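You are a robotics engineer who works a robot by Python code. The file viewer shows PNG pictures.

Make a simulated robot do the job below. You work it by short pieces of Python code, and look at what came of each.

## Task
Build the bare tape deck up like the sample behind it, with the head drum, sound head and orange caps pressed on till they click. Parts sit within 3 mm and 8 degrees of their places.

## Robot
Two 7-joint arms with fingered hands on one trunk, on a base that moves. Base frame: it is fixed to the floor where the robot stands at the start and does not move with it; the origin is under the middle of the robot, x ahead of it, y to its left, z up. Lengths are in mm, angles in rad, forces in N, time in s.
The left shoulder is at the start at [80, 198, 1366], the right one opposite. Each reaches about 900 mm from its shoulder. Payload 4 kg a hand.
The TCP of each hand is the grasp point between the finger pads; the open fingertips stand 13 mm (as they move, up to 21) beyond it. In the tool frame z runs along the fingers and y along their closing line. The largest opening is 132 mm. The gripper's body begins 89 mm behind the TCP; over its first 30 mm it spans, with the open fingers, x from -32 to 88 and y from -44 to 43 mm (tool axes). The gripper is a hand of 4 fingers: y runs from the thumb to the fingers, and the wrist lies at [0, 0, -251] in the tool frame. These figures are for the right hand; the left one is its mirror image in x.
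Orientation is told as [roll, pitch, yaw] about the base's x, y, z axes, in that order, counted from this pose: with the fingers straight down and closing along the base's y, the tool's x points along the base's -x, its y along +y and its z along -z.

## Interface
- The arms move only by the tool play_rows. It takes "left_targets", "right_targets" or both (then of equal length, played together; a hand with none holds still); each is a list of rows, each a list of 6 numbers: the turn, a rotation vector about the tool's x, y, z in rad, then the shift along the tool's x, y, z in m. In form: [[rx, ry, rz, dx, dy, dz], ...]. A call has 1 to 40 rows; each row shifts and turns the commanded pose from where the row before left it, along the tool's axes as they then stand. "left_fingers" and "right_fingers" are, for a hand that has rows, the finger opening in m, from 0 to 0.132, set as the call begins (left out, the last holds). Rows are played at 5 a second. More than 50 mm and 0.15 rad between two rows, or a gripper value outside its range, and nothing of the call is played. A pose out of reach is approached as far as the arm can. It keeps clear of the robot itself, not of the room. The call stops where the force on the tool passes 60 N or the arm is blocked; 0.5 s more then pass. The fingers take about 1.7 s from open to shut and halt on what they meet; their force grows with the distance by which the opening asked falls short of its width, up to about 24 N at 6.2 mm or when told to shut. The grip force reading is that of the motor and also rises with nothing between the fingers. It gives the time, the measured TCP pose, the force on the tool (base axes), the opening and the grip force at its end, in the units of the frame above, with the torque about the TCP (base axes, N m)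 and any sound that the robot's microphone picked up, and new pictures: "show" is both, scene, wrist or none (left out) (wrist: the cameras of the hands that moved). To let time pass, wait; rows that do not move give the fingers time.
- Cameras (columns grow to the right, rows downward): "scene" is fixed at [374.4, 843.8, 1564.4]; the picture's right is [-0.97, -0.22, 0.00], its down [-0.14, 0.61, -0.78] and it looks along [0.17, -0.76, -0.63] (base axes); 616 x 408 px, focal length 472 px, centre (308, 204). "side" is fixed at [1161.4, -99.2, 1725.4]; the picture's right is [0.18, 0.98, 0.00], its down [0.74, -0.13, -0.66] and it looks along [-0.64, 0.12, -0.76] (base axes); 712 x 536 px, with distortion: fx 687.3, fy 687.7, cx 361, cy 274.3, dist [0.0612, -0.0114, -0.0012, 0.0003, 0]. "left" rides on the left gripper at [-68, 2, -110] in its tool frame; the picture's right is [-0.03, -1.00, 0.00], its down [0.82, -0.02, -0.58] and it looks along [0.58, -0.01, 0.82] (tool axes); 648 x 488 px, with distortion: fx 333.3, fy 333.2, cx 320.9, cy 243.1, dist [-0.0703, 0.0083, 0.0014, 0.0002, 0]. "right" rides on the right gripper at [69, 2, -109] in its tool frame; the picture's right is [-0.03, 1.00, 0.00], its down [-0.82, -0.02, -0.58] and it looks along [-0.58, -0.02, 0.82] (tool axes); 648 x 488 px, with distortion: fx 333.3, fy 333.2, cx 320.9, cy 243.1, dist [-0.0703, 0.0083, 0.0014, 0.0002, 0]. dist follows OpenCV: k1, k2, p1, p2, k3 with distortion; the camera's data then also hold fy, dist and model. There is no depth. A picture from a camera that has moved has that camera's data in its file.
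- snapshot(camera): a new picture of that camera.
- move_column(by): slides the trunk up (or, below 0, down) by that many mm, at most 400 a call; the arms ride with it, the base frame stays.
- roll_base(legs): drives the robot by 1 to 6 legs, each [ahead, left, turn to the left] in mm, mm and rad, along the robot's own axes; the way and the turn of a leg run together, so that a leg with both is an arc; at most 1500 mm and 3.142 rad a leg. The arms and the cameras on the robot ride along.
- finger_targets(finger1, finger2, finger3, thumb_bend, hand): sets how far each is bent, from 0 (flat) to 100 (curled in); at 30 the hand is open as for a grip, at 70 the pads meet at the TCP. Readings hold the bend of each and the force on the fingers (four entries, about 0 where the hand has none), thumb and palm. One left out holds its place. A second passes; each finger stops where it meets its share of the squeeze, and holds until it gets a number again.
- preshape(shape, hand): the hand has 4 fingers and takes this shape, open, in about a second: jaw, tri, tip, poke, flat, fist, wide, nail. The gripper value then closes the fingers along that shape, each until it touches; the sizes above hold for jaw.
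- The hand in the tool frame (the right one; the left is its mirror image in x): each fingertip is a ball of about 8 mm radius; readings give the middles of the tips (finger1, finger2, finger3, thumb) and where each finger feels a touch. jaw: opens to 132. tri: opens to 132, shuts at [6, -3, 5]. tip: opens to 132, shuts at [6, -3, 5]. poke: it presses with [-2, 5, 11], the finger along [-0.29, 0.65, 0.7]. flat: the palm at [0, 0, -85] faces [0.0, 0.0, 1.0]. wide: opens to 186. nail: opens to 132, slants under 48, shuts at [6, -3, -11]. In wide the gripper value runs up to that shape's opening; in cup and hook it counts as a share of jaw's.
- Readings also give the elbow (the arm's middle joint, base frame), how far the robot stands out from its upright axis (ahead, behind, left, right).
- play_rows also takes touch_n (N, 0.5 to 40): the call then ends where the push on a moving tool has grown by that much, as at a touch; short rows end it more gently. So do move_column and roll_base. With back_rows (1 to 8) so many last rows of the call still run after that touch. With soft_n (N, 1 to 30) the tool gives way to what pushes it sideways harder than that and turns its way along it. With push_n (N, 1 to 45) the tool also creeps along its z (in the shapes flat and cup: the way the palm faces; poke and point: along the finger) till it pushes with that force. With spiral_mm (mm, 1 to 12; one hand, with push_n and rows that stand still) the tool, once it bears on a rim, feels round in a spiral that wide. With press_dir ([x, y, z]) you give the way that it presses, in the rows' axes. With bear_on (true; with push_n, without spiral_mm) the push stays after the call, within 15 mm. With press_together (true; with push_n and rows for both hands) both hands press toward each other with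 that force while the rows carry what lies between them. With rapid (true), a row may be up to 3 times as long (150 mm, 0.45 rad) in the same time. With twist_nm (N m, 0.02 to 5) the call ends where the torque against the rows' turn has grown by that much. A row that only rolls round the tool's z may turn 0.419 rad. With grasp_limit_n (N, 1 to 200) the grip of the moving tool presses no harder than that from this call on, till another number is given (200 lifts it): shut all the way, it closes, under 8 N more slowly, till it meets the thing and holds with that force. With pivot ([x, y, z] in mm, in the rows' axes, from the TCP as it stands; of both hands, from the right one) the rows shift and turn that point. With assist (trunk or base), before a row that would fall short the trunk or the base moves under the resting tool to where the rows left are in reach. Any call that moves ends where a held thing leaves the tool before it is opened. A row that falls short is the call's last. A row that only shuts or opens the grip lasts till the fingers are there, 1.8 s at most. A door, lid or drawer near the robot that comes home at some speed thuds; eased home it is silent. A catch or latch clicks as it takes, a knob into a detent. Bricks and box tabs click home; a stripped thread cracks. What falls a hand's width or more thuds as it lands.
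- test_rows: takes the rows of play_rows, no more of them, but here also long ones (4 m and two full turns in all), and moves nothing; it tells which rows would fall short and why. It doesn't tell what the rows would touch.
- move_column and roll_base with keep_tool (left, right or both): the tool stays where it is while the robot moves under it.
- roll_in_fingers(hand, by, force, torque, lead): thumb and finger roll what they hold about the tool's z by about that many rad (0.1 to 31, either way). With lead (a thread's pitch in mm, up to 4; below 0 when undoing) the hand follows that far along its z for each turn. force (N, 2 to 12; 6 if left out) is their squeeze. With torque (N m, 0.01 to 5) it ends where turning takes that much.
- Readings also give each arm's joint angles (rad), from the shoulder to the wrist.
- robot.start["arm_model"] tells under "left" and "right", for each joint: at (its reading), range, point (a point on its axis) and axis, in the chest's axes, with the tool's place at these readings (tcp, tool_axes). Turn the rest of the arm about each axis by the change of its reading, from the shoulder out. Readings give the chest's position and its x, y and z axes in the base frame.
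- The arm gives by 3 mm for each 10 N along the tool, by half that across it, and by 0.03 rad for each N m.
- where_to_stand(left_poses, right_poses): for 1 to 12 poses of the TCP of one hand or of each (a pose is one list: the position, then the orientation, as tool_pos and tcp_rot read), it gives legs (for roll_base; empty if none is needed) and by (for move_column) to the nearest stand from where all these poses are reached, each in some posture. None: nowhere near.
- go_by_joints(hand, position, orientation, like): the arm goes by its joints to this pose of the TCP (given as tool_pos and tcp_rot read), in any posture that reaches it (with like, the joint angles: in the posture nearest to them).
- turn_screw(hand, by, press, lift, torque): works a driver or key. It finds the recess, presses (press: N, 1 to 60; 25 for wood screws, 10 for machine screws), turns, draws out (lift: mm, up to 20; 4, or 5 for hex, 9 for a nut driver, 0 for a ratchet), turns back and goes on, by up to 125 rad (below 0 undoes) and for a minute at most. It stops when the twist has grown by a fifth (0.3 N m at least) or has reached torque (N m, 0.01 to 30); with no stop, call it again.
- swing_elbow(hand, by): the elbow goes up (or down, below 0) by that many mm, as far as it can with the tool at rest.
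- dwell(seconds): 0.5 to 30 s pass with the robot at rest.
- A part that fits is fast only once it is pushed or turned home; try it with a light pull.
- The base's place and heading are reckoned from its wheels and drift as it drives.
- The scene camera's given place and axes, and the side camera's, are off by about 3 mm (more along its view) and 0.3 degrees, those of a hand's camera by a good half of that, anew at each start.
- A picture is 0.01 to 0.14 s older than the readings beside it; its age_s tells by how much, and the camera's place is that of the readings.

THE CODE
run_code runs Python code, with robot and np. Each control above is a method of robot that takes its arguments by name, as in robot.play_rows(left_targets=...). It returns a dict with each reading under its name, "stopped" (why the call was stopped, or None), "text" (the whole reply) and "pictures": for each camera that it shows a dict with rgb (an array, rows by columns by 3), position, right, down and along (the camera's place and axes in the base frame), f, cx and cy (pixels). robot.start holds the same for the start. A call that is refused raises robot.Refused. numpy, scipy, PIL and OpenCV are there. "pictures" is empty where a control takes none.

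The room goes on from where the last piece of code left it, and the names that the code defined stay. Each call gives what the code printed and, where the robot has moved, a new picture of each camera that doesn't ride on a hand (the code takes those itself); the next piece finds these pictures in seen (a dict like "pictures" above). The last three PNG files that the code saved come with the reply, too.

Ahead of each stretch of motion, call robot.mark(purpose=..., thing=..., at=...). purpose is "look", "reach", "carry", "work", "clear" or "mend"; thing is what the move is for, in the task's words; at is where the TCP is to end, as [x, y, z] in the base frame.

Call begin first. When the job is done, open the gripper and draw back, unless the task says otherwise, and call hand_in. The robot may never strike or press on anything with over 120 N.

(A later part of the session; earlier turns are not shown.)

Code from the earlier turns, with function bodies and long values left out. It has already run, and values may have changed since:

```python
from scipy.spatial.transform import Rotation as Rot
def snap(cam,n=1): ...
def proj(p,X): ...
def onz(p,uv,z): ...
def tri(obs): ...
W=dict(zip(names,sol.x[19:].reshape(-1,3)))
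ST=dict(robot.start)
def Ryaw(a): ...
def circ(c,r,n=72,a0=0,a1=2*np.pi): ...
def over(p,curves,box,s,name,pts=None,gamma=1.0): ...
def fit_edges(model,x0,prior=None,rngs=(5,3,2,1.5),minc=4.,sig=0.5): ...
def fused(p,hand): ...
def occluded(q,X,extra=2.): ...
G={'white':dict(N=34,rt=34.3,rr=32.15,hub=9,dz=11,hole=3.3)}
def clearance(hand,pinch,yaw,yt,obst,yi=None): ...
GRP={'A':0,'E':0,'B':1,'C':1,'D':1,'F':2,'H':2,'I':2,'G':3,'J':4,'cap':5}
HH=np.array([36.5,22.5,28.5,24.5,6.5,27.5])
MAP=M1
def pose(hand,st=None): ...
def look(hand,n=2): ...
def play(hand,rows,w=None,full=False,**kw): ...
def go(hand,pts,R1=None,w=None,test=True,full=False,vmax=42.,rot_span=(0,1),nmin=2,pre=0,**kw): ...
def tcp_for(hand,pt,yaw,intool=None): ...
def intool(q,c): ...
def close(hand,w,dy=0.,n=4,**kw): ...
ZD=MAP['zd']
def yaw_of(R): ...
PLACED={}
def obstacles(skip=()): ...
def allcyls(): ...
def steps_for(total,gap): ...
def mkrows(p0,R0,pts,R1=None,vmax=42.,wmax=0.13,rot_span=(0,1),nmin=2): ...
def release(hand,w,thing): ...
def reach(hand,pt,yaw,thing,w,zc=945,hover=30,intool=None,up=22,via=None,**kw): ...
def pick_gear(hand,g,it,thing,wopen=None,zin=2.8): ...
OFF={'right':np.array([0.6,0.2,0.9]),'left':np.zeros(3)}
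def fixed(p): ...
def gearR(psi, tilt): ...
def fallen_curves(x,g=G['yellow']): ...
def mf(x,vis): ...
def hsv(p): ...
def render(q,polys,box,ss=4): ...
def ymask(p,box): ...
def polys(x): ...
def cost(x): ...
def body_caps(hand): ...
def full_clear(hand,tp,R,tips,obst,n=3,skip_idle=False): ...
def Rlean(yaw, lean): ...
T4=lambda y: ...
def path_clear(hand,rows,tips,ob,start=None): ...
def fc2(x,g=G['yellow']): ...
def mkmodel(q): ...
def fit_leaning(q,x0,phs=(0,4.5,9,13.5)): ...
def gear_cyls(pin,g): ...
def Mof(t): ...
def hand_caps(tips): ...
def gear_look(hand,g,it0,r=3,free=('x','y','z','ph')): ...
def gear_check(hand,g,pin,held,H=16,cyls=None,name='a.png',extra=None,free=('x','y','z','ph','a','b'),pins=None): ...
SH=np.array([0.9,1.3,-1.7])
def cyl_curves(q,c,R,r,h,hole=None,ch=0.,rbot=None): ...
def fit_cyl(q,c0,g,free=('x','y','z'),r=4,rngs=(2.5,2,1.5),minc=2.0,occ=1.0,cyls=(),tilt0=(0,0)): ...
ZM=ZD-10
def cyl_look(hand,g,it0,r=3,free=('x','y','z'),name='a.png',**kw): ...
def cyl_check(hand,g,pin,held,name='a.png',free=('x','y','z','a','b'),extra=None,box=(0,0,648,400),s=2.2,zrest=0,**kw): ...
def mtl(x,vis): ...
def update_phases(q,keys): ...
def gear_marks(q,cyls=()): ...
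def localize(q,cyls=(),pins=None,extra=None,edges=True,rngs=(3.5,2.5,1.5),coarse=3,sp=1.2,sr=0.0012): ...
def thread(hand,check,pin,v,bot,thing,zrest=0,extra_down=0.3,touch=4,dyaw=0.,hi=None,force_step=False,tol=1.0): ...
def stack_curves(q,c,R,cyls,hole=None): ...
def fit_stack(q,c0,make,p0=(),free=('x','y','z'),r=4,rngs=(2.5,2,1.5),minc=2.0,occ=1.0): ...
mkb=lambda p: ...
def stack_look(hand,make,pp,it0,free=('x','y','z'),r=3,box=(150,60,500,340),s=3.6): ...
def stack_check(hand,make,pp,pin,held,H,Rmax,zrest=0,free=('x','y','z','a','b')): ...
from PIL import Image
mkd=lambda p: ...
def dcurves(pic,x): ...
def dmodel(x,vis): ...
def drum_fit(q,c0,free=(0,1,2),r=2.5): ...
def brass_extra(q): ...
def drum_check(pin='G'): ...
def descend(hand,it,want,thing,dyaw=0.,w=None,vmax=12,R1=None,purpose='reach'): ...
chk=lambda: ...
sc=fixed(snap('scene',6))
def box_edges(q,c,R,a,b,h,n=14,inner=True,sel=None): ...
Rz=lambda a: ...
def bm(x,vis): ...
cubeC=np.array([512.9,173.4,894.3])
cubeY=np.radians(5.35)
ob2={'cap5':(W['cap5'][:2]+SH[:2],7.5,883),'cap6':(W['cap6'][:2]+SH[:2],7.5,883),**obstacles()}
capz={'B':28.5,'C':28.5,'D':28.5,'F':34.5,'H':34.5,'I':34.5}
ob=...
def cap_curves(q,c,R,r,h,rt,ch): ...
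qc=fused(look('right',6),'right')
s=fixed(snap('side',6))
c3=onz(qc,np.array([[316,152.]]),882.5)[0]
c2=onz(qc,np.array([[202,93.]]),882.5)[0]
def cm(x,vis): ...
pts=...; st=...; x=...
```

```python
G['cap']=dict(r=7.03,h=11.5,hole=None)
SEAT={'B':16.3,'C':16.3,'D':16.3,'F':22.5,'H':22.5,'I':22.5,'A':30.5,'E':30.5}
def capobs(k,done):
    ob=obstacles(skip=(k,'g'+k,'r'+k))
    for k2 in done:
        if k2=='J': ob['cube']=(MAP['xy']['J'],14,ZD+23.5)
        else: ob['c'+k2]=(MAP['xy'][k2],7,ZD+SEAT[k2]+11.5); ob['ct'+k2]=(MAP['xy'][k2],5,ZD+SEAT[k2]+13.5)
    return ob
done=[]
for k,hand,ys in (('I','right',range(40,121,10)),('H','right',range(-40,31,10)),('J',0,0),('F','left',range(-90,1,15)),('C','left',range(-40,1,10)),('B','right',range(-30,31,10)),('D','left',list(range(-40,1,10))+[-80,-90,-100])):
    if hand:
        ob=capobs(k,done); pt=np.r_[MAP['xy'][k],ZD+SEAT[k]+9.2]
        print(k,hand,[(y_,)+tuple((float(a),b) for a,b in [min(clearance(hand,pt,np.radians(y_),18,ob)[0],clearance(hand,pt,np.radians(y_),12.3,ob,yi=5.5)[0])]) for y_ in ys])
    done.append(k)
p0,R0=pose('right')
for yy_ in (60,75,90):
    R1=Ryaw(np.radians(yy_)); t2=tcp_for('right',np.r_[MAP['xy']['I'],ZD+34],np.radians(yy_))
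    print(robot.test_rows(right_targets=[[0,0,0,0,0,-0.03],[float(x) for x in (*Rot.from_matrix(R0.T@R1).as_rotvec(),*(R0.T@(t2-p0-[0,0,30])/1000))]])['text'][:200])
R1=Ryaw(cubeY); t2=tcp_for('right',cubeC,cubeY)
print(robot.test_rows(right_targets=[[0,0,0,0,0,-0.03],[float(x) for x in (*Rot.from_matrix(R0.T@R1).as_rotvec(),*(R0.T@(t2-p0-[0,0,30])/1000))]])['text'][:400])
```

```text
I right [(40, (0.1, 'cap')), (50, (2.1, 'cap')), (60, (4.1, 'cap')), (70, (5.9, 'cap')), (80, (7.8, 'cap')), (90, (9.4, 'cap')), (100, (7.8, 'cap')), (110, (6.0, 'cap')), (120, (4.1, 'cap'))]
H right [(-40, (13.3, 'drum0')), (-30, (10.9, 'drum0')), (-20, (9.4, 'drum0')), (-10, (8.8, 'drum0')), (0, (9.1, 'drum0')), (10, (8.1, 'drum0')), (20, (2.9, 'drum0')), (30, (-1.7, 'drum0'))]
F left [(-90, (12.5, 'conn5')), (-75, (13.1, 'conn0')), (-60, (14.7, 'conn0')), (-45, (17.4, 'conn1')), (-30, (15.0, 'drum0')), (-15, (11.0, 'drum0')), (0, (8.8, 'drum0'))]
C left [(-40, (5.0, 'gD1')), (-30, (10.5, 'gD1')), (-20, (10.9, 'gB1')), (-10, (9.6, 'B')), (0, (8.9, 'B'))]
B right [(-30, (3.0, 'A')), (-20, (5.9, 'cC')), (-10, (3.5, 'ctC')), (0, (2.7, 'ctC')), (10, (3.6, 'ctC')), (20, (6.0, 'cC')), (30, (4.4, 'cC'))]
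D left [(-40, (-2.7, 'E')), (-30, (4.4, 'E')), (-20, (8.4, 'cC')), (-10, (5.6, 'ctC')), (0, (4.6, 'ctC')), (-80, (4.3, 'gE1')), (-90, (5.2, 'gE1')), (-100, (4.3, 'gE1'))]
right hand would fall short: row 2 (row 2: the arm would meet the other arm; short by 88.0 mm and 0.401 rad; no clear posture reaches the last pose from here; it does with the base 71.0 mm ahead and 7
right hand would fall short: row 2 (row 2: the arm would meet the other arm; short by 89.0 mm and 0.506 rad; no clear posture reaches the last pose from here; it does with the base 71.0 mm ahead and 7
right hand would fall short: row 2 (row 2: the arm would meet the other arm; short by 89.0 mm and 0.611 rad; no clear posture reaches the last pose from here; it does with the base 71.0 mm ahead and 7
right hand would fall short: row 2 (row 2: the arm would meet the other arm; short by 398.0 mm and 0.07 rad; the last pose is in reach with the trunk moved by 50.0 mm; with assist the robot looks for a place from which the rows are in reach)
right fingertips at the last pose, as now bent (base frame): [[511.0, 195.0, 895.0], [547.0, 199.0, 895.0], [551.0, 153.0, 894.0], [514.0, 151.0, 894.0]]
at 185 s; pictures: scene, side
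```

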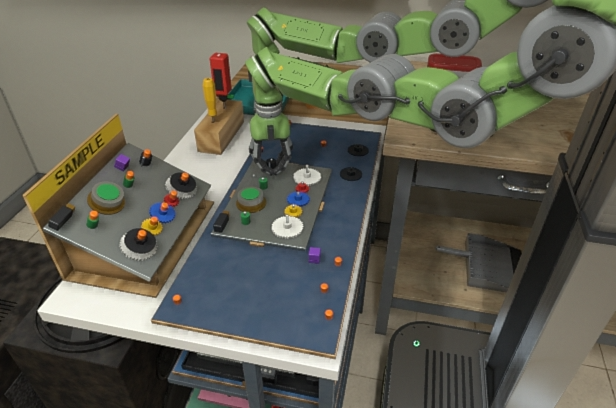

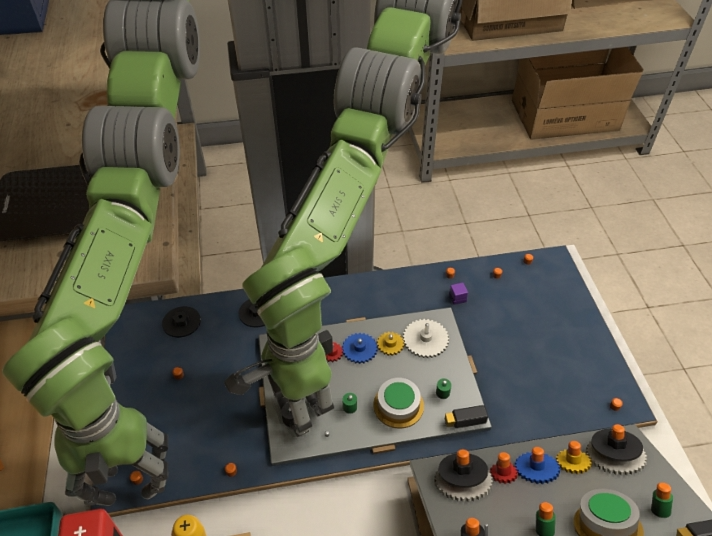

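```python
release('left',33,'black roller')
yF=np.radians(-55)
R1=Ryaw(yF); tp=tcp_for('left',W['cap8']+SH,yF)
sob={'gE':(np.array([826,276]),36,950),'cE':(np.array([819,276]),8,976),'edge':(np.array([795,335]),6,922),'edge2':(np.array([795,300]),6,922)}
print(full_clear('left',tp,R1,T4(23),sob))
reach('left',W['cap8']+SH,yF,'orange cap',w=30,zc=948,hover=26,up=26)
q=fused(look('left',3),'left'); print(intool(q,W['cap8']+SH))
q,v,it=cyl_look('left',G['cap'],intool(q,np.r_[(W['cap8']+SH)[:2],ZM+11.5]),r=4)
p0,R0=pose('right')
for yy_ in (75,):
    R1=Ryaw(np.radians(yy_)); t2=tcp_for('right',np.r_[MAP['xy']['I'],ZD+34],np.radians(yy_))
    print(robot.test_rows(right_targets=[[0,0,0,0,0,-0.03],[float(x) for x in (*Rot.from_matrix(R0.T@R1).as_rotvec(),*(R0.T@(t2-p0-[0,0,30])/1000))]])['text'][:200])
R1=Ryaw(cubeY); t2=tcp_for('right',cubeC,cubeY)
print(robot.test_rows(right_targets=[[0,0,0,0,0,-0.03],[float(x) for x in (*Rot.from_matrix(R0.T@R1).as_rotvec(),*(R0.T@(t2-p0-[0,0,30])/1000))]])['text'][:400])
```

```text
left pos [679.7, -94.8, 899.1] rot [-0.004, 0.001, -1.222] F [0.1, -0.5, -0.3] w 33.6 gf 0.2 stopped: None
  >> left joints allow a turn about the tool's z of: [4.538, -1.571]
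  cmd [678.7  -97.23 899.  ] reading-cmd [1.   2.43 0.1 ]
[(-9.3, 'deck level'), (17.4, 'edge'), (25.5, 'cE')]
left pos [728.6, 353.3, 912.4] rot [0.002, 0.004, -0.96] F [0.4, -0.4, 0.3] w 29.3 gf 0.2 stopped: None
  >> left joints allow a turn about the tool's z of: [4.014, -2.094]
  cmd [728.14 351.07 910.74] reading-cmd [0.46 2.23 1.66]
[-19.56  -1.08  29.57]
(97, 0.087115720193615) in tool [-19.61  -1.16  30.38] tilt [0. 0.] r,h,hole [ 7.03 11.5   0.  ]
every row is in reach
right fingertips at the last pose, as now bent (base frame): [[664.0, -107.0, 914.0], [673.0, -72.0, 914.0], [718.0, -84.0, 914.0], [707.0, -119.0, 914.0]]
every row is in reach
right fingertips at the last pose, as now bent (base frame): [[511.0, 195.0, 895.0], [547.0, 199.0, 895.0], [551.0, 153.0, 894.0], [514.0, 151.0, 894.0]]
at 191 s; pictures: scene, side, a.png
```

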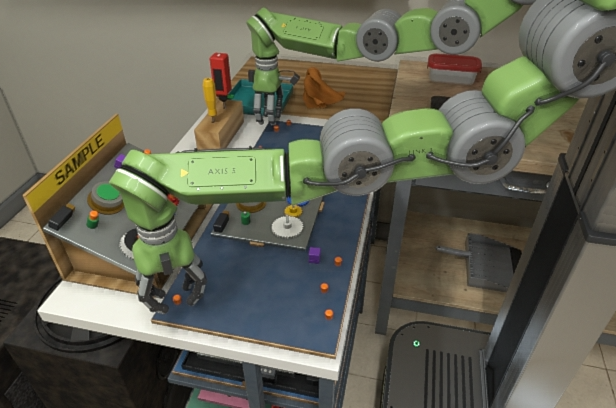

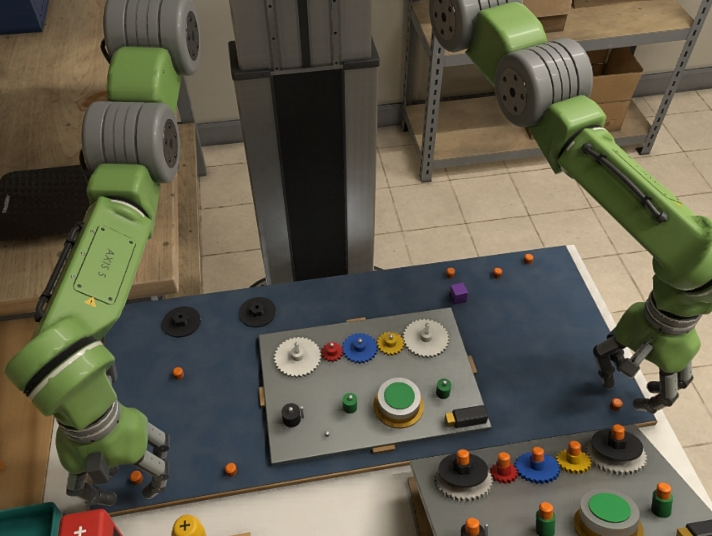

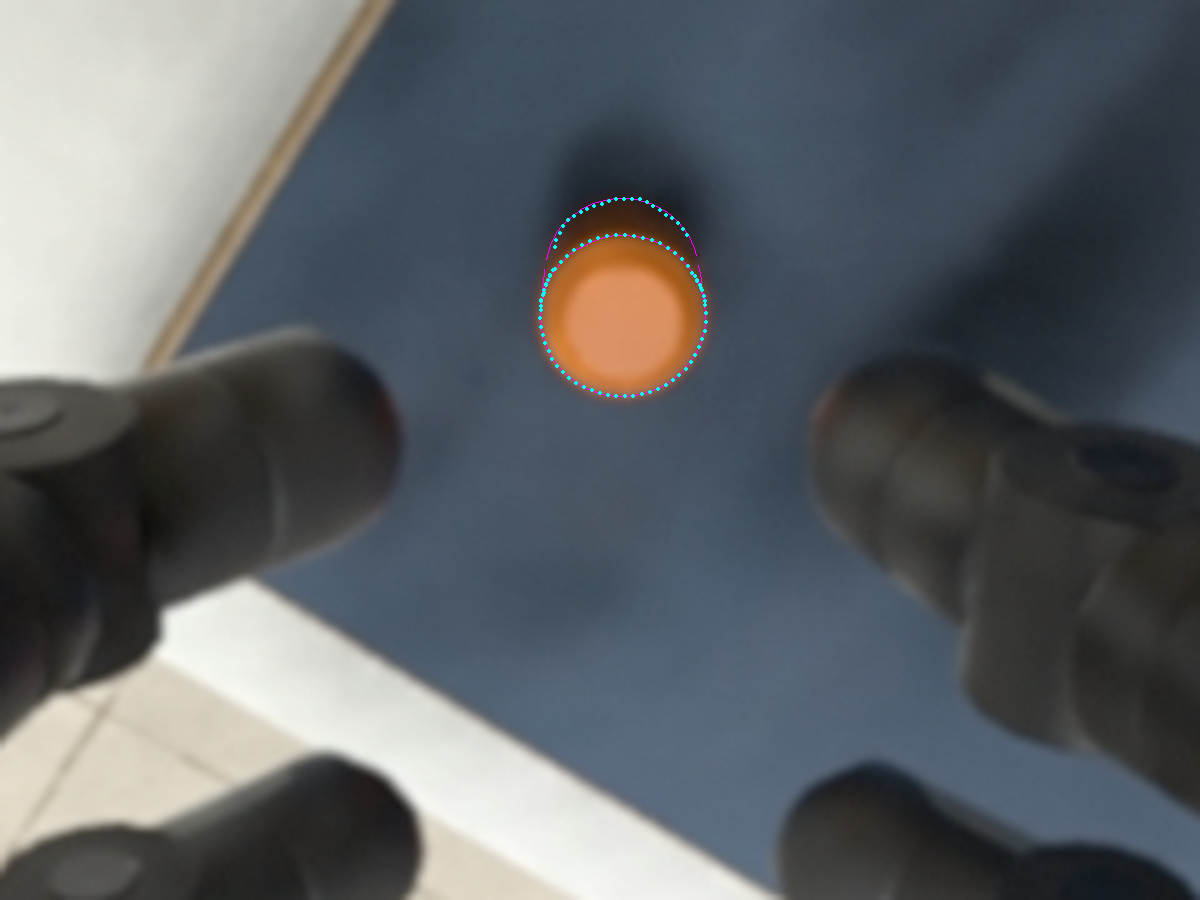

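```python
q,v,it=cyl_look('right',G['cap'],[18.1,1.0,31.5],r=3)
descend('right',it,[18,-0.4,2.6],'orange cap',w=26)
q,v,it=cyl_look('right',G['cap'],[18,-0.4,4],r=3)
print(ST['right_fingertips'],q['tp'])
```

```text
(103, 0.06780086262036003) in tool [18.23 -0.27 31.94] tilt [0. 0.] r,h,hole [ 7.03 11.5   0.  ]
right pos [750.1, -316.6, 886.5] rot [0.004, -0.001, -0.003] F [-0.4, -0.7, 4.0] w 24.6 gf 0.1 stopped: None
  >> right joints allow a turn about the tool's z of: [2.094, -3.84]
  cmd [ 748.79 -315.15  883.67] reading-cmd [ 1.31 -1.45  2.83]
(104, 0.11188927058614899) in tool [18.33 -0.66  4.81] tilt [0. 0.] r,h,hole [ 7.03 11.5   0.  ]
[[17.7, 20.2, 4.9], [-18.1, 20.6, 5.7], [-17.8, -20.5, 4.7], [18.5, -21.3, 5.9]] [ 750.21 -316.67  886.65]
at 192 s; pictures: scene, side, a.png
```

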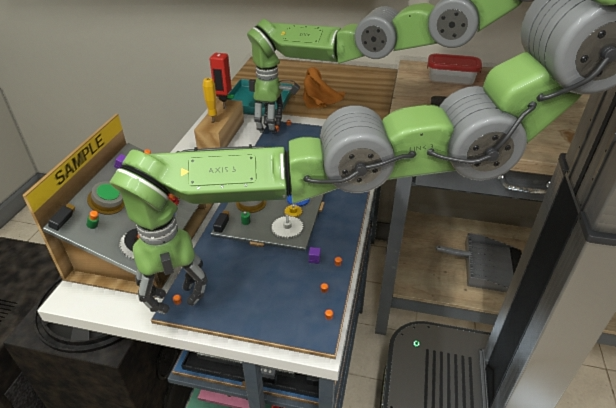

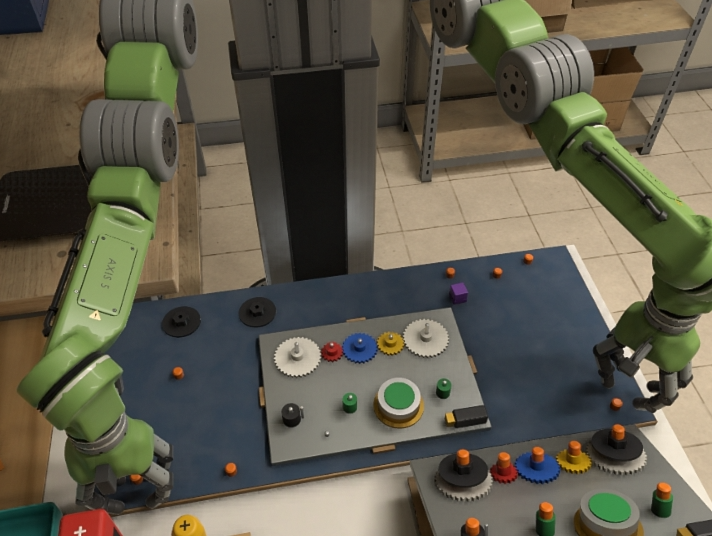

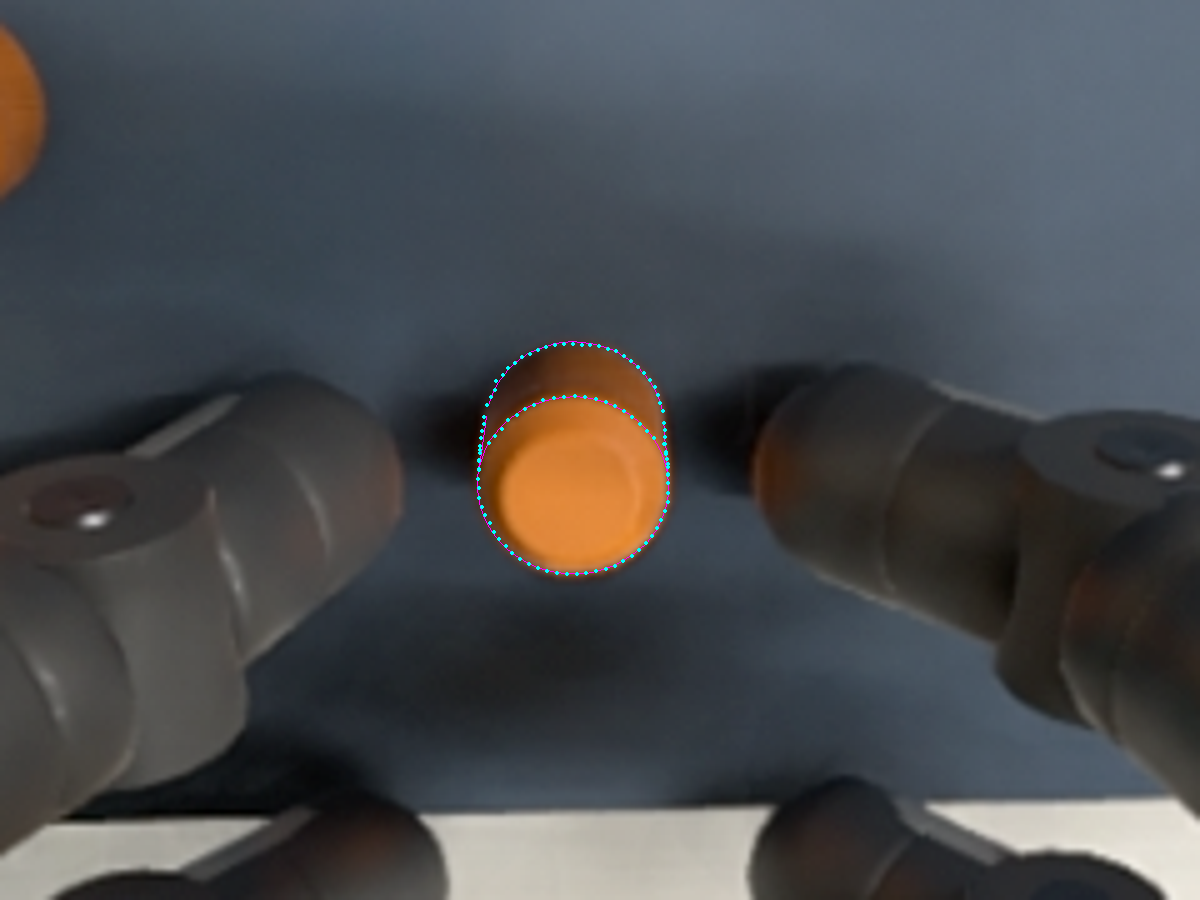

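```python
play('right',[[0,0,0,0,-0.0002,-0.0016]])
close('right',0,n=5,grasp_limit_n=18)
q,v,it=cyl_look('right',G['cap'],[18,-0.4,4],r=2,free=('x','y','z'))
```

```text
right pos [750.3, -316.3, 886.3] rot [0.004, -0.001, -0.001] F [-0.8, -0.8, 2.2] w 26.4 gf 0.1 stopped: None
  >> right joints allow a turn about the tool's z of: [2.094, -3.84]
  cmd [ 748.79 -315.35  885.27] reading-cmd [ 1.51 -0.95  1.03]
right pos [750.6, -316.1, 887.3] rot [0.004, 0.001, -0.001] F [0.6, -0.2, 0.7] w 6.0 gf 18.1 stopped: None
  >> right joints allow a turn about the tool's z of: [2.094, -3.84]
  cmd [ 748.79 -315.35  885.27] reading-cmd [ 1.81 -0.75  2.03]
  tips [[17.6, 12.3, 5.2], [-18.0, 3.9, 3.9], [-18.6, -5.8, 4.0], [18.7, -11.5, 5.1]] forces [16.7, 0.0, 0.1, 0.0, 17.6, 0.1] touch [[18.8, 6.8, 4.8], None, None, [18.2, -7.0, 5.0]]
(50, 0.07850785230416331) in tool [18.58  0.13  4.19] tilt [0. 0.] r,h,hole [ 7.03 11.5   0.  ]
at 195 s; pictures: scene, side, a.png
```

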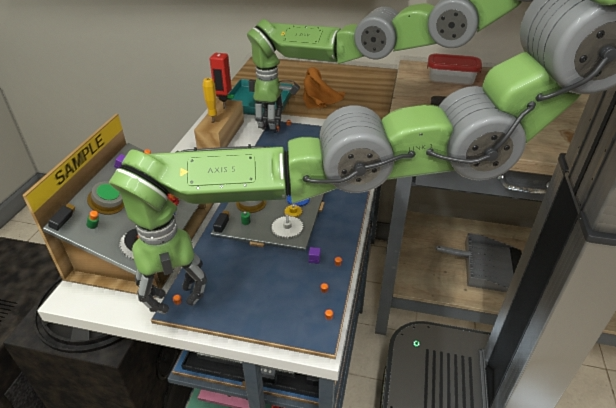

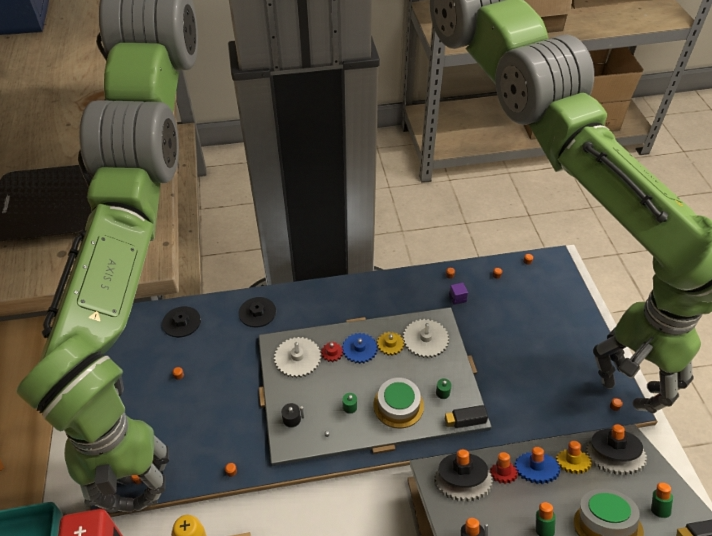

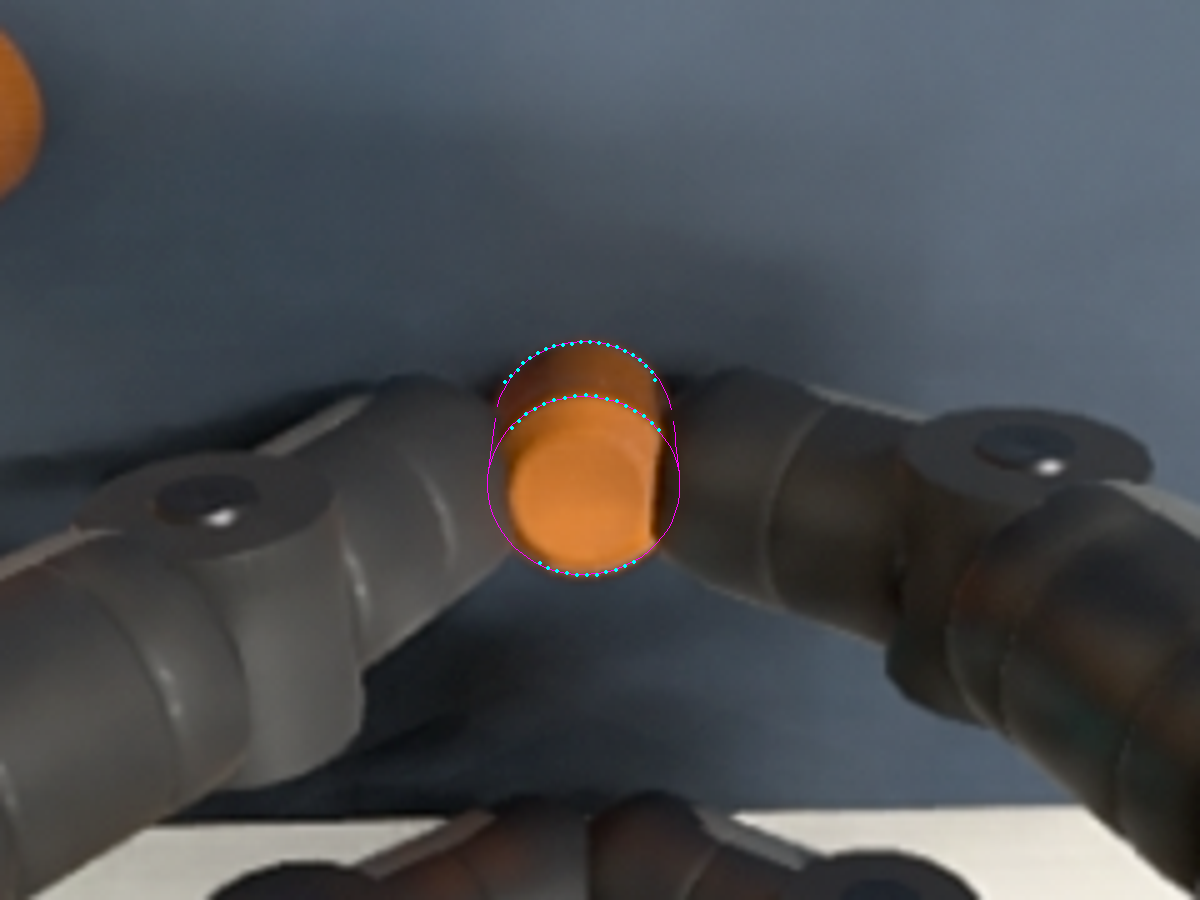

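```python
def lift_check(hand,g,it,thing,at,free=('x','y','z','a','b')):
    robot.mark(purpose='carry',thing=thing,at=list(at))
    r=play(hand,[[0,0,0,0,0,-0.004],[0,0,0,0,0,-0.008]])
    print(ST[hand+'_finger forces'],r.get(hand+'_touch'))
    return cyl_look(hand,g,it,r=1.5,free=free)
def carry_on(hand,tgt,yaw,thing,zc,vmax=32):
    p0=pose(hand)[0]; d=tgt-p0; d[2]=0; L=np.linalg.norm(d); u=d/L
    a=p0+u*min(22,0.15*L); a[2]=p0[2]+0.65*(zc-p0[2]); a2=p0+u*min(60,0.42*L); a2[2]=zc; b=tgt-u*min(30,0.25*L); b[2]=zc
    robot.mark(purpose='carry',thing=thing,at=list(tgt))
    return go(hand,[a,a2,b,tgt+[0,0,3]-u*3,tgt],Ryaw(yaw),vmax=vmax,rot_span=(0,0.9))
def cap_tgt(hand,pin,yaw,held,gap=3.5):
    return tcp_for(hand,np.r_[MAP['xy'][pin],ZD+HH[GRP[pin]]+gap+11.5]-OFF[hand],yaw,held)
q,v,it2=lift_check('right',G['cap'],it,'orange cap',cap_tgt('right','H',0,it))
if np.linalg.norm(it2-it)<1.5 and ST['right_finger forces'][0]>10:
    held=it2.copy()
    r=carry_on('right',cap_tgt('right','H',0,held),0.,'orange cap',zc=940)
    chk=lambda:cyl_check('right',G['cap'],'H',held,zrest=SEAT['H'])
    if not r['stopped']: ql,v,bot=chk()
```

```text
right pos [748.8, -317.8, 898.2] rot [0.005, 0.001, -0.001] F [-0.5, 0.9, -0.6] w 6.0 gf 18.3 stopped: None
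  >> right joints allow a turn about the tool's z of: [2.269, -3.84]
  cmd [ 748.79 -315.35  897.27] reading-cmd [ 0.01 -2.45  0.93]
[16.8, 0.0, 0.0, 0.1, 16.7, 0.1] [[18.5, 7.1, 4.6], None, None, [17.9, -7.6, 5.5]]
(51, 0.0836586465201341) in tool [18.72  0.16  3.84] tilt [-0.73 -0.04] r,h,hole [ 7.03 11.5   0.  ]
right pos [718.5, -127.8, 943.0] rot [-0.001, 0.0, 0.0] F [-0.9, -0.3, 0.2] w 0.0 gf 8.8 stopped: stopped in row 10 (right hand): the held thing left the tool; the commanded pose is now the measured one
  >> right joints allow a turn about the tool's z of: [2.094, -4.014] | heard: thud | stopped in row 10 (right hand): the held thing left the tool; the commanded pose is now the measured one
  (commanded place reset to the reading)
  cmd [ 718.5 -127.8  943. ] reading-cmd [0. 0. 0.]
at 198 s; pictures: scene, side, a.png
```

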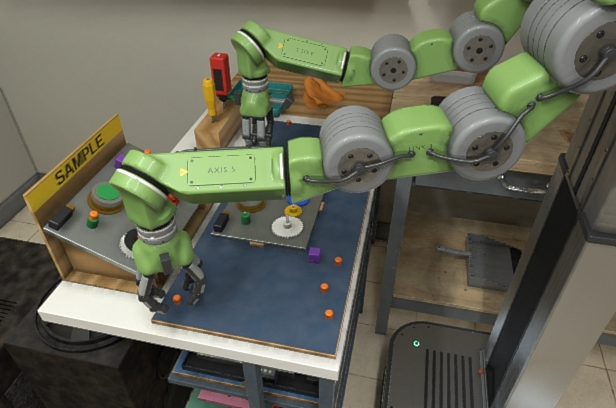

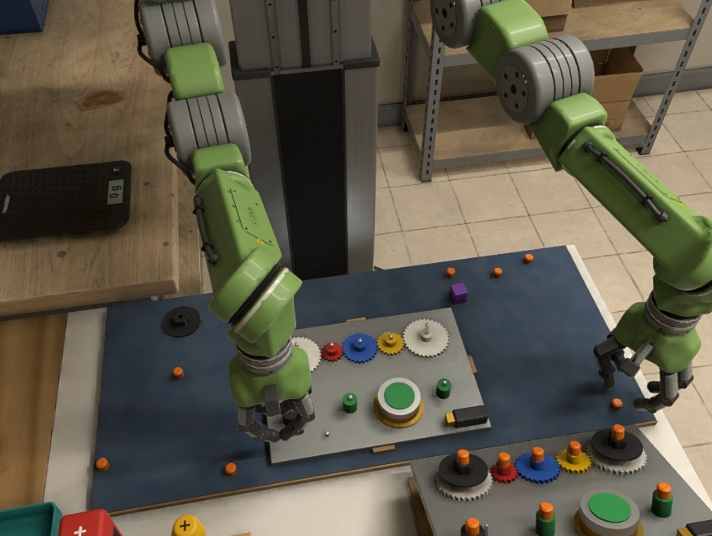

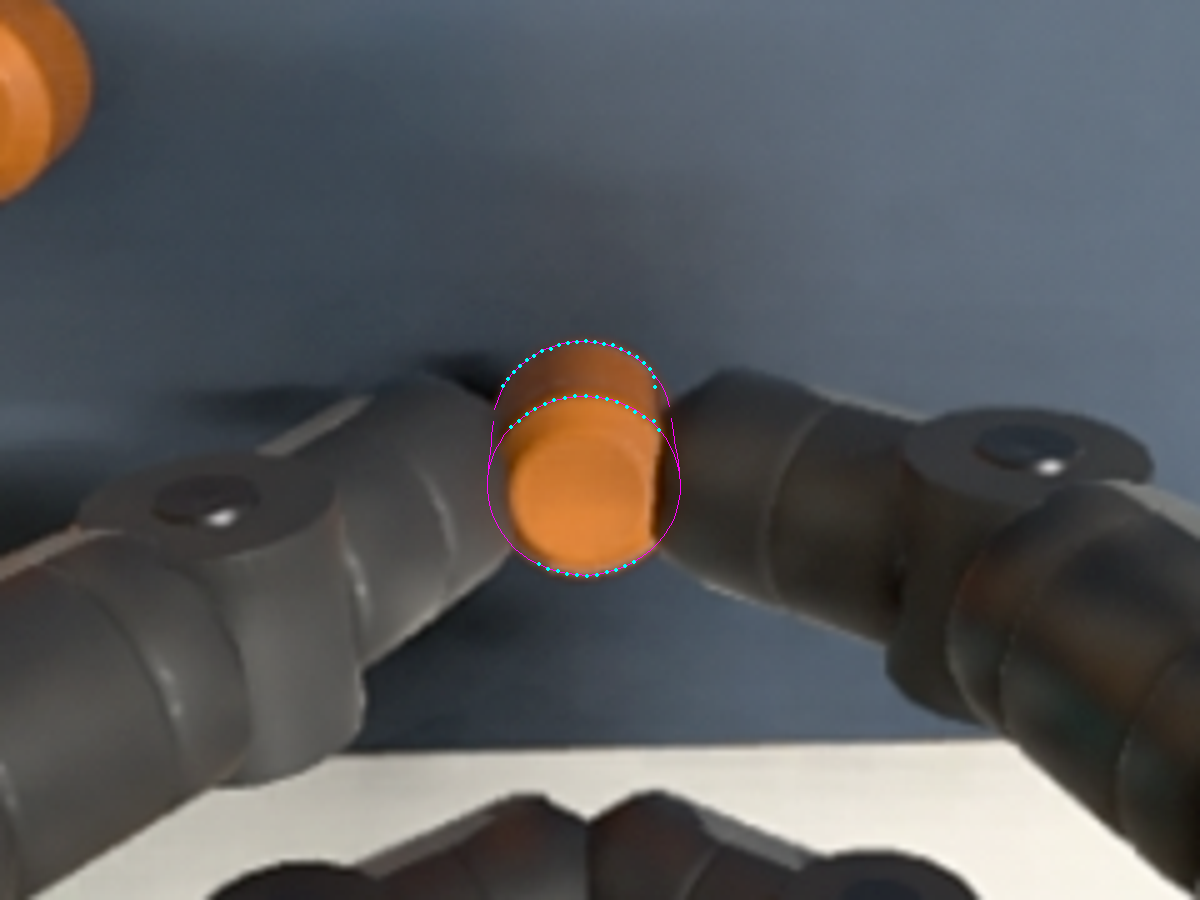

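```python
s=fixed(snap('side',6)); sc=fixed(snap('scene',8))
over(sc,[],(380,300,560,408),7,'a.png',gamma=0.6)
over(sc,[],(466,355,500,387),30,'b.png',gamma=0.6)
q=fused(look('right',2),'right'); Image.fromarray(q['rgb'].astype(np.uint8)).resize((1296,976),Image.LANCZOS).save('c.png')
for z_ in (150,200,250,300,350,400): print(z_,onz(sc,np.array([[482.,371]]),z_), onz(sc,np.array([[416.,343],[393,335],[488,330],[480,385]]),z_).round().tolist())
print({k:ST[k] for k in ST if not k.startswith('left')})
```

```text
7]], 'right_joint angles': [-0.127, 0.487, 0.581, 0.717, 2.346, 2.231, 0.902], 'right_elbow': [409.1, -165.4, 1167.5], 'trunk travel left (down, up)': [-774.0, 66.0], 'robot x, y, heading': [86.7, -0.0, -0.006], 'stands out': [705.0, 275.0, 411.0, 275.0], 'chest position': [94.4, -1.0, 1364.0], 'chest axes': [[1.0, -0.0004, -0.0037], [0.0004, 1.0, 0.0001], [0.0037, -0.0001, 1.0]], 'pictures': {'scene': {'position': array([ 374.4,  843.8, 1564.4]), 'right': array([-0.97, -0.22,  0.  ]), 'down': array([-0.14,  0.61, -0.78]), 'along': array([ 0.17, -0.76, -0.63]), 'f': 472.5, 'cx': 308.0, 'cy': 204.0, 'age_s': 0.082, 'rgb': array([[[129, 126, 113],
        [130, 126, 113],
        [131, 127, 114],
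        ...,
        [ 44,  54,  26],
        [ 45,  54,  25],
        [ 47,  56,  27]],

       [[131, 128, 114],
        [130, 126, 113],
        [131, 128, 114],
        ...,
        [ 48,  58,  31],
        [ 48,  58,  30],
        [ 48,  57,  30]],

       [[130, 128, 113],
        [131, 128, 113],
        [129, 127, 113],
        ...,
        [ 47,  57,  30],
        [ 46,  55,  30],
        [ 45,  53,  30]],

       ...,

       [[ 35,  31,  25],
        [ 35,  31,  25],
        [ 35,  30,  25],
        ...,
        [141, 130, 112],
        [139, 129, 110],
        [134, 124, 105]],

       [[ 36,  31,  25],
        [ 36,  31,  26],
        [ 37,  32,  27],
        ...,
        [145, 134, 115],
        [142, 131, 112],
        [139, 129, 110]],

       [[ 37,  32,  28],
        [ 33,  29,  24],
        [ 33,  29,  24],
        ...,
        [145, 135, 116],
        [143, 133, 114],
        [139, 129, 110]]], shape=(408, 616, 3), dtype=uint8)}, 'right': {'position': array([ 284. , -158.5, 1096. ]), 'right': array([0.03, 1.  , 0.  ]), 'down': array([ 0.82, -0.02,  0.58]), 'along': array([ 0.58, -0.02, -0.82]), 'f': 333.3, 'cx': 320.9, 'cy': 243.1, 'fy': 333.2, 'dist': array([-0.07,  0.01,  0.  ,  0.  ,  0.  ]), 'model': 'radial', 'age_s': 0.075, 'rgb': array([[[137, 117,  85],
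        [139, 118,  86],
        [142, 121,  89],
        ...,
        [255, 255, 235],
        [255, 255, 238],
        [254, 255, 238]],

       [[137, 115,  84],
        [139, 117,  85],
        [141, 120,  87],
        ...,
        [255, 255, 237],
        [255, 255, 238],
        [255, 255, 238]],

       [[137, 114,  83],
        [137, 115,  83],
        [139, 117,  85],
        ...,
        [255, 255, 237],
        [255, 255, 237],
        [255, 255, 238]],

       ...,

       [[ 49,  55,  29],
        [ 49,  56,  30],
        [ 47,  55,  29],
        ...,
        [ 63,  60,  51],
        [ 65,  61,  54],
        [ 70,  65,  59]],

       [[ 56,  65,  32],
        [ 56,  66,  33],
        [ 55,  65,  32],
        ...,
        [ 65,  63,  51],
        [ 65,  62,  53],
        [ 67,  63,  56]],

       [[ 55,  66,  30],
        [ 56,  66,  30],
        [ 55,  65,  30],
        ...,
        [ 75,  75,  60],
        [ 70,  68,  58],
        [ 64,  60,  53]]], shape=(488, 648, 3), dtype=uint8)}, 'left': {'position': array([ 431.7,  479.3, 1093.8]), 'right': array([ 0.02, -1.  , -0.  ]), 'down': array([-0.82, -0.02,  0.58]), 'along': array([-0.58, -0.01, -0.82]), 'f': 333.3, 'cx': 320.9, 'cy': 243.1, 'fy': 333.2, 'dist': array([-0.07,  0.01,  0.  ,  0.  ,  0.  ]), 'model': 'radial', 'age_s': 0.082, 'rgb': array([[[206, 198, 177],
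        [209, 201, 180],
        [211, 202, 181],
        ...,
        [ 58,  73,  93],
        [ 59,  74,  94],
        [ 60,  74,  94]],

       [[207, 198, 178],
        [208, 200, 179],
        [212, 203, 182],
        ...,
        [ 59,  76,  94],
        [ 59,  74,  93],
        [ 59,  74,  94]],

       [[208, 200, 180],
        [209, 200, 181],
        [212, 204, 184],
        ...,
        [ 58,  75,  94],
        [ 58,  74,  93],
        [ 58,  74,  93]],

       ...,

       [[ 86, 113,  60],
        [ 86, 112,  60],
        [ 86, 112,  60],
        ...,
        [ 80, 102,  56],
        [ 80, 102,  56],
        [ 80, 102,  57]],

       [[ 88, 114,  61],
        [ 88, 114,  61],
        [ 88, 114,  61],
        ...,
        [ 82, 105,  58],
        [ 82, 105,  59],
        [ 82, 106,  60]],

       [[ 87, 114,  60],
        [ 87, 114,  60],
        [ 87, 114,  60],
        ...,
        [ 82, 106,  58],
        [ 82, 107,  60],
        [ 82, 106,  60]]], shape=(488, 648, 3), dtype=uint8)}, 'side': {'position': array([1161.4,  -99.2, 1725.4]), 'right': array([0.18, 0.98, 0.  ]), 'down': array([ 0.74, -0.13, -0.66]), 'along': array([-0.64,  0.12, -0.76]), 'f': 687.3, 'cx': 361.0, 'cy': 274.3, 'fy': 687.7, 'dist': array([ 0.06, -0.01, -0.  ,  0.  ,  0.  ]), 'model': 'radial', 'age_s': 0.097, 'rgb': array([[[ 21,  28,  41],
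        [ 22,  29,  43],
        [ 21,  29,  44],
        ...,
        [169, 198, 116],
        [170, 202, 116],
        [169, 202, 116]],

       [[ 21,  27,  42],
        [ 21,  28,  43],
        [ 20,  28,  42],
        ...,
        [166, 196, 114],
        [168, 200, 115],
        [169, 202, 116]],

       [[ 21,  27,  42],
        [ 21,  28,  43],
        [ 21,  29,  42],
        ...,
        [166, 197, 113],
        [167, 199, 114],
        [168, 201, 116]],

       ...,

       [[ 29,  85,  77],
        [ 29,  84,  77],
        [ 29,  85,  78],
        ...,
        [ 97,  93,  90],
        [101,  98,  94],
        [102,  99,  95]],

       [[ 28,  85,  77],
        [ 29,  85,  78],
        [ 31,  87,  80],
        ...,
        [107, 104, 100],
        [ 99,  97,  92],
        [ 83,  81,  76]],

       [[ 30,  88,  81],
        [ 30,  87,  80],
        [ 31,  88,  80],
        ...,
        [ 44,  41,  37],
        [ 45,  42,  38],
        [ 51,  50,  46]]], shape=(536, 712, 3), dtype=uint8)}}, 'arm_model': {'left': {'at': [0.7765, -0.3927, 1.44845, 0.89413, 1.0191, -2.54434, 1.81322], 'range': [[-1.8675, 1.8675], [-1.15192, 2.16421], [-0.45379, 1.65806], [0.03491, 2.56563], [-2.86234, 2.86234], [-2.86234, 2.86234], [-3.00197, 3.00197]], 'point': [[78.4, 196.6, 100.4], [78.5, 196.6, 0.4], [32.8, 151.7, -154.9], [149.8, 266.6, -206.1], [224.0, 339.5, -203.3], [361.5, 474.5, -126.3], [361.5, 474.6, -196.3]], 'axis': [[-0.0011, -0.0007, 1.0], [0.7008, -0.7134, 0.0003], [0.7008, -0.7134, 0.0003], [0.7008, -0.7134, 0.0003], [-0.6623, -0.6508, -0.3711], [-0.2086, -0.841, 0.4993], [-0.0011, -0.0008, 1.0]], 'slides': [False, False, False, False, False, False, False], 'tcp': [361.7, 474.7, -377.6], 'tool_axes': [[-1.0, 0.0002, -0.0011], [0.0002, 1.0, 0.0008], [0.0011, 0.0008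, -1.0]]}, 'right': {'at': [-0.1295, -0.91892, 1.45944, 1.48126, 1.97013, 2.72568, 0.52883], 'range': [[-1.8675, 1.8675], [-1.15192, 2.16421], [-0.45379, 1.65806], [0.03491, 2.56563], [-2.86234, 2.86234], [-2.86234, 2.86234], [-3.00197, 3.00197]], 'point': [[78.4, -198.5, 100.1], [78.5, -198.4, 0.1], [-53.7, -215.6, -101.9], [62.7, -200.4, -227.3], [165.4, -187.0, -217.0], [350.5, -162.9, -126.3], [350.6, -162.9, -196.3]], 'axis': [[0.0011, 0.0007, -1.0], [0.1291, -0.9916, -0.0005], [0.1291, -0.9916, -0.0005], [0.1291, -0.9916, -0.0005], [0.892, 0.1159, 0.437], [0.7483, 0.4372, -0.4989], [0.0013, 0.0008, -1.0]], 'slides': [False, False, False, False, False, False, False], 'tcp': [350.8, -162.7, -377.7], 'tool_axes': [[-1.0, 0.0001, -0.0012], [0.0001, 1.0, 0.0008], [0.0013, 0.0008, -1.0]]}}, "right joints allow a turn about the tool's z of": [2.094, -4.014], 'right_touch': [[18.5, 7.1, 4.6], None, None, [17.9, -7.6, 5.5]], 'right_mean force': [0.02, -0.96, 2.38], 'stopped in row 17 (right hand)': 'the held thing left the tool; the commanded pose is now the measured one', 'heard': 'thud', 'stopped in row 7 (left hand)': 'the held thing left the tool; the commanded pose is now the measured one', 'stopped in row 9 (left hand)': "the force on the tool changed by as much as was asked; the commanded pose now lies on the row's line, as far along as the tool got", 'stopped in row 10 (right hand)': 'the held thing left the tool; the commanded pose is now the measured one'}
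at 198 s; pictures: a.png, b.png, c.png
```

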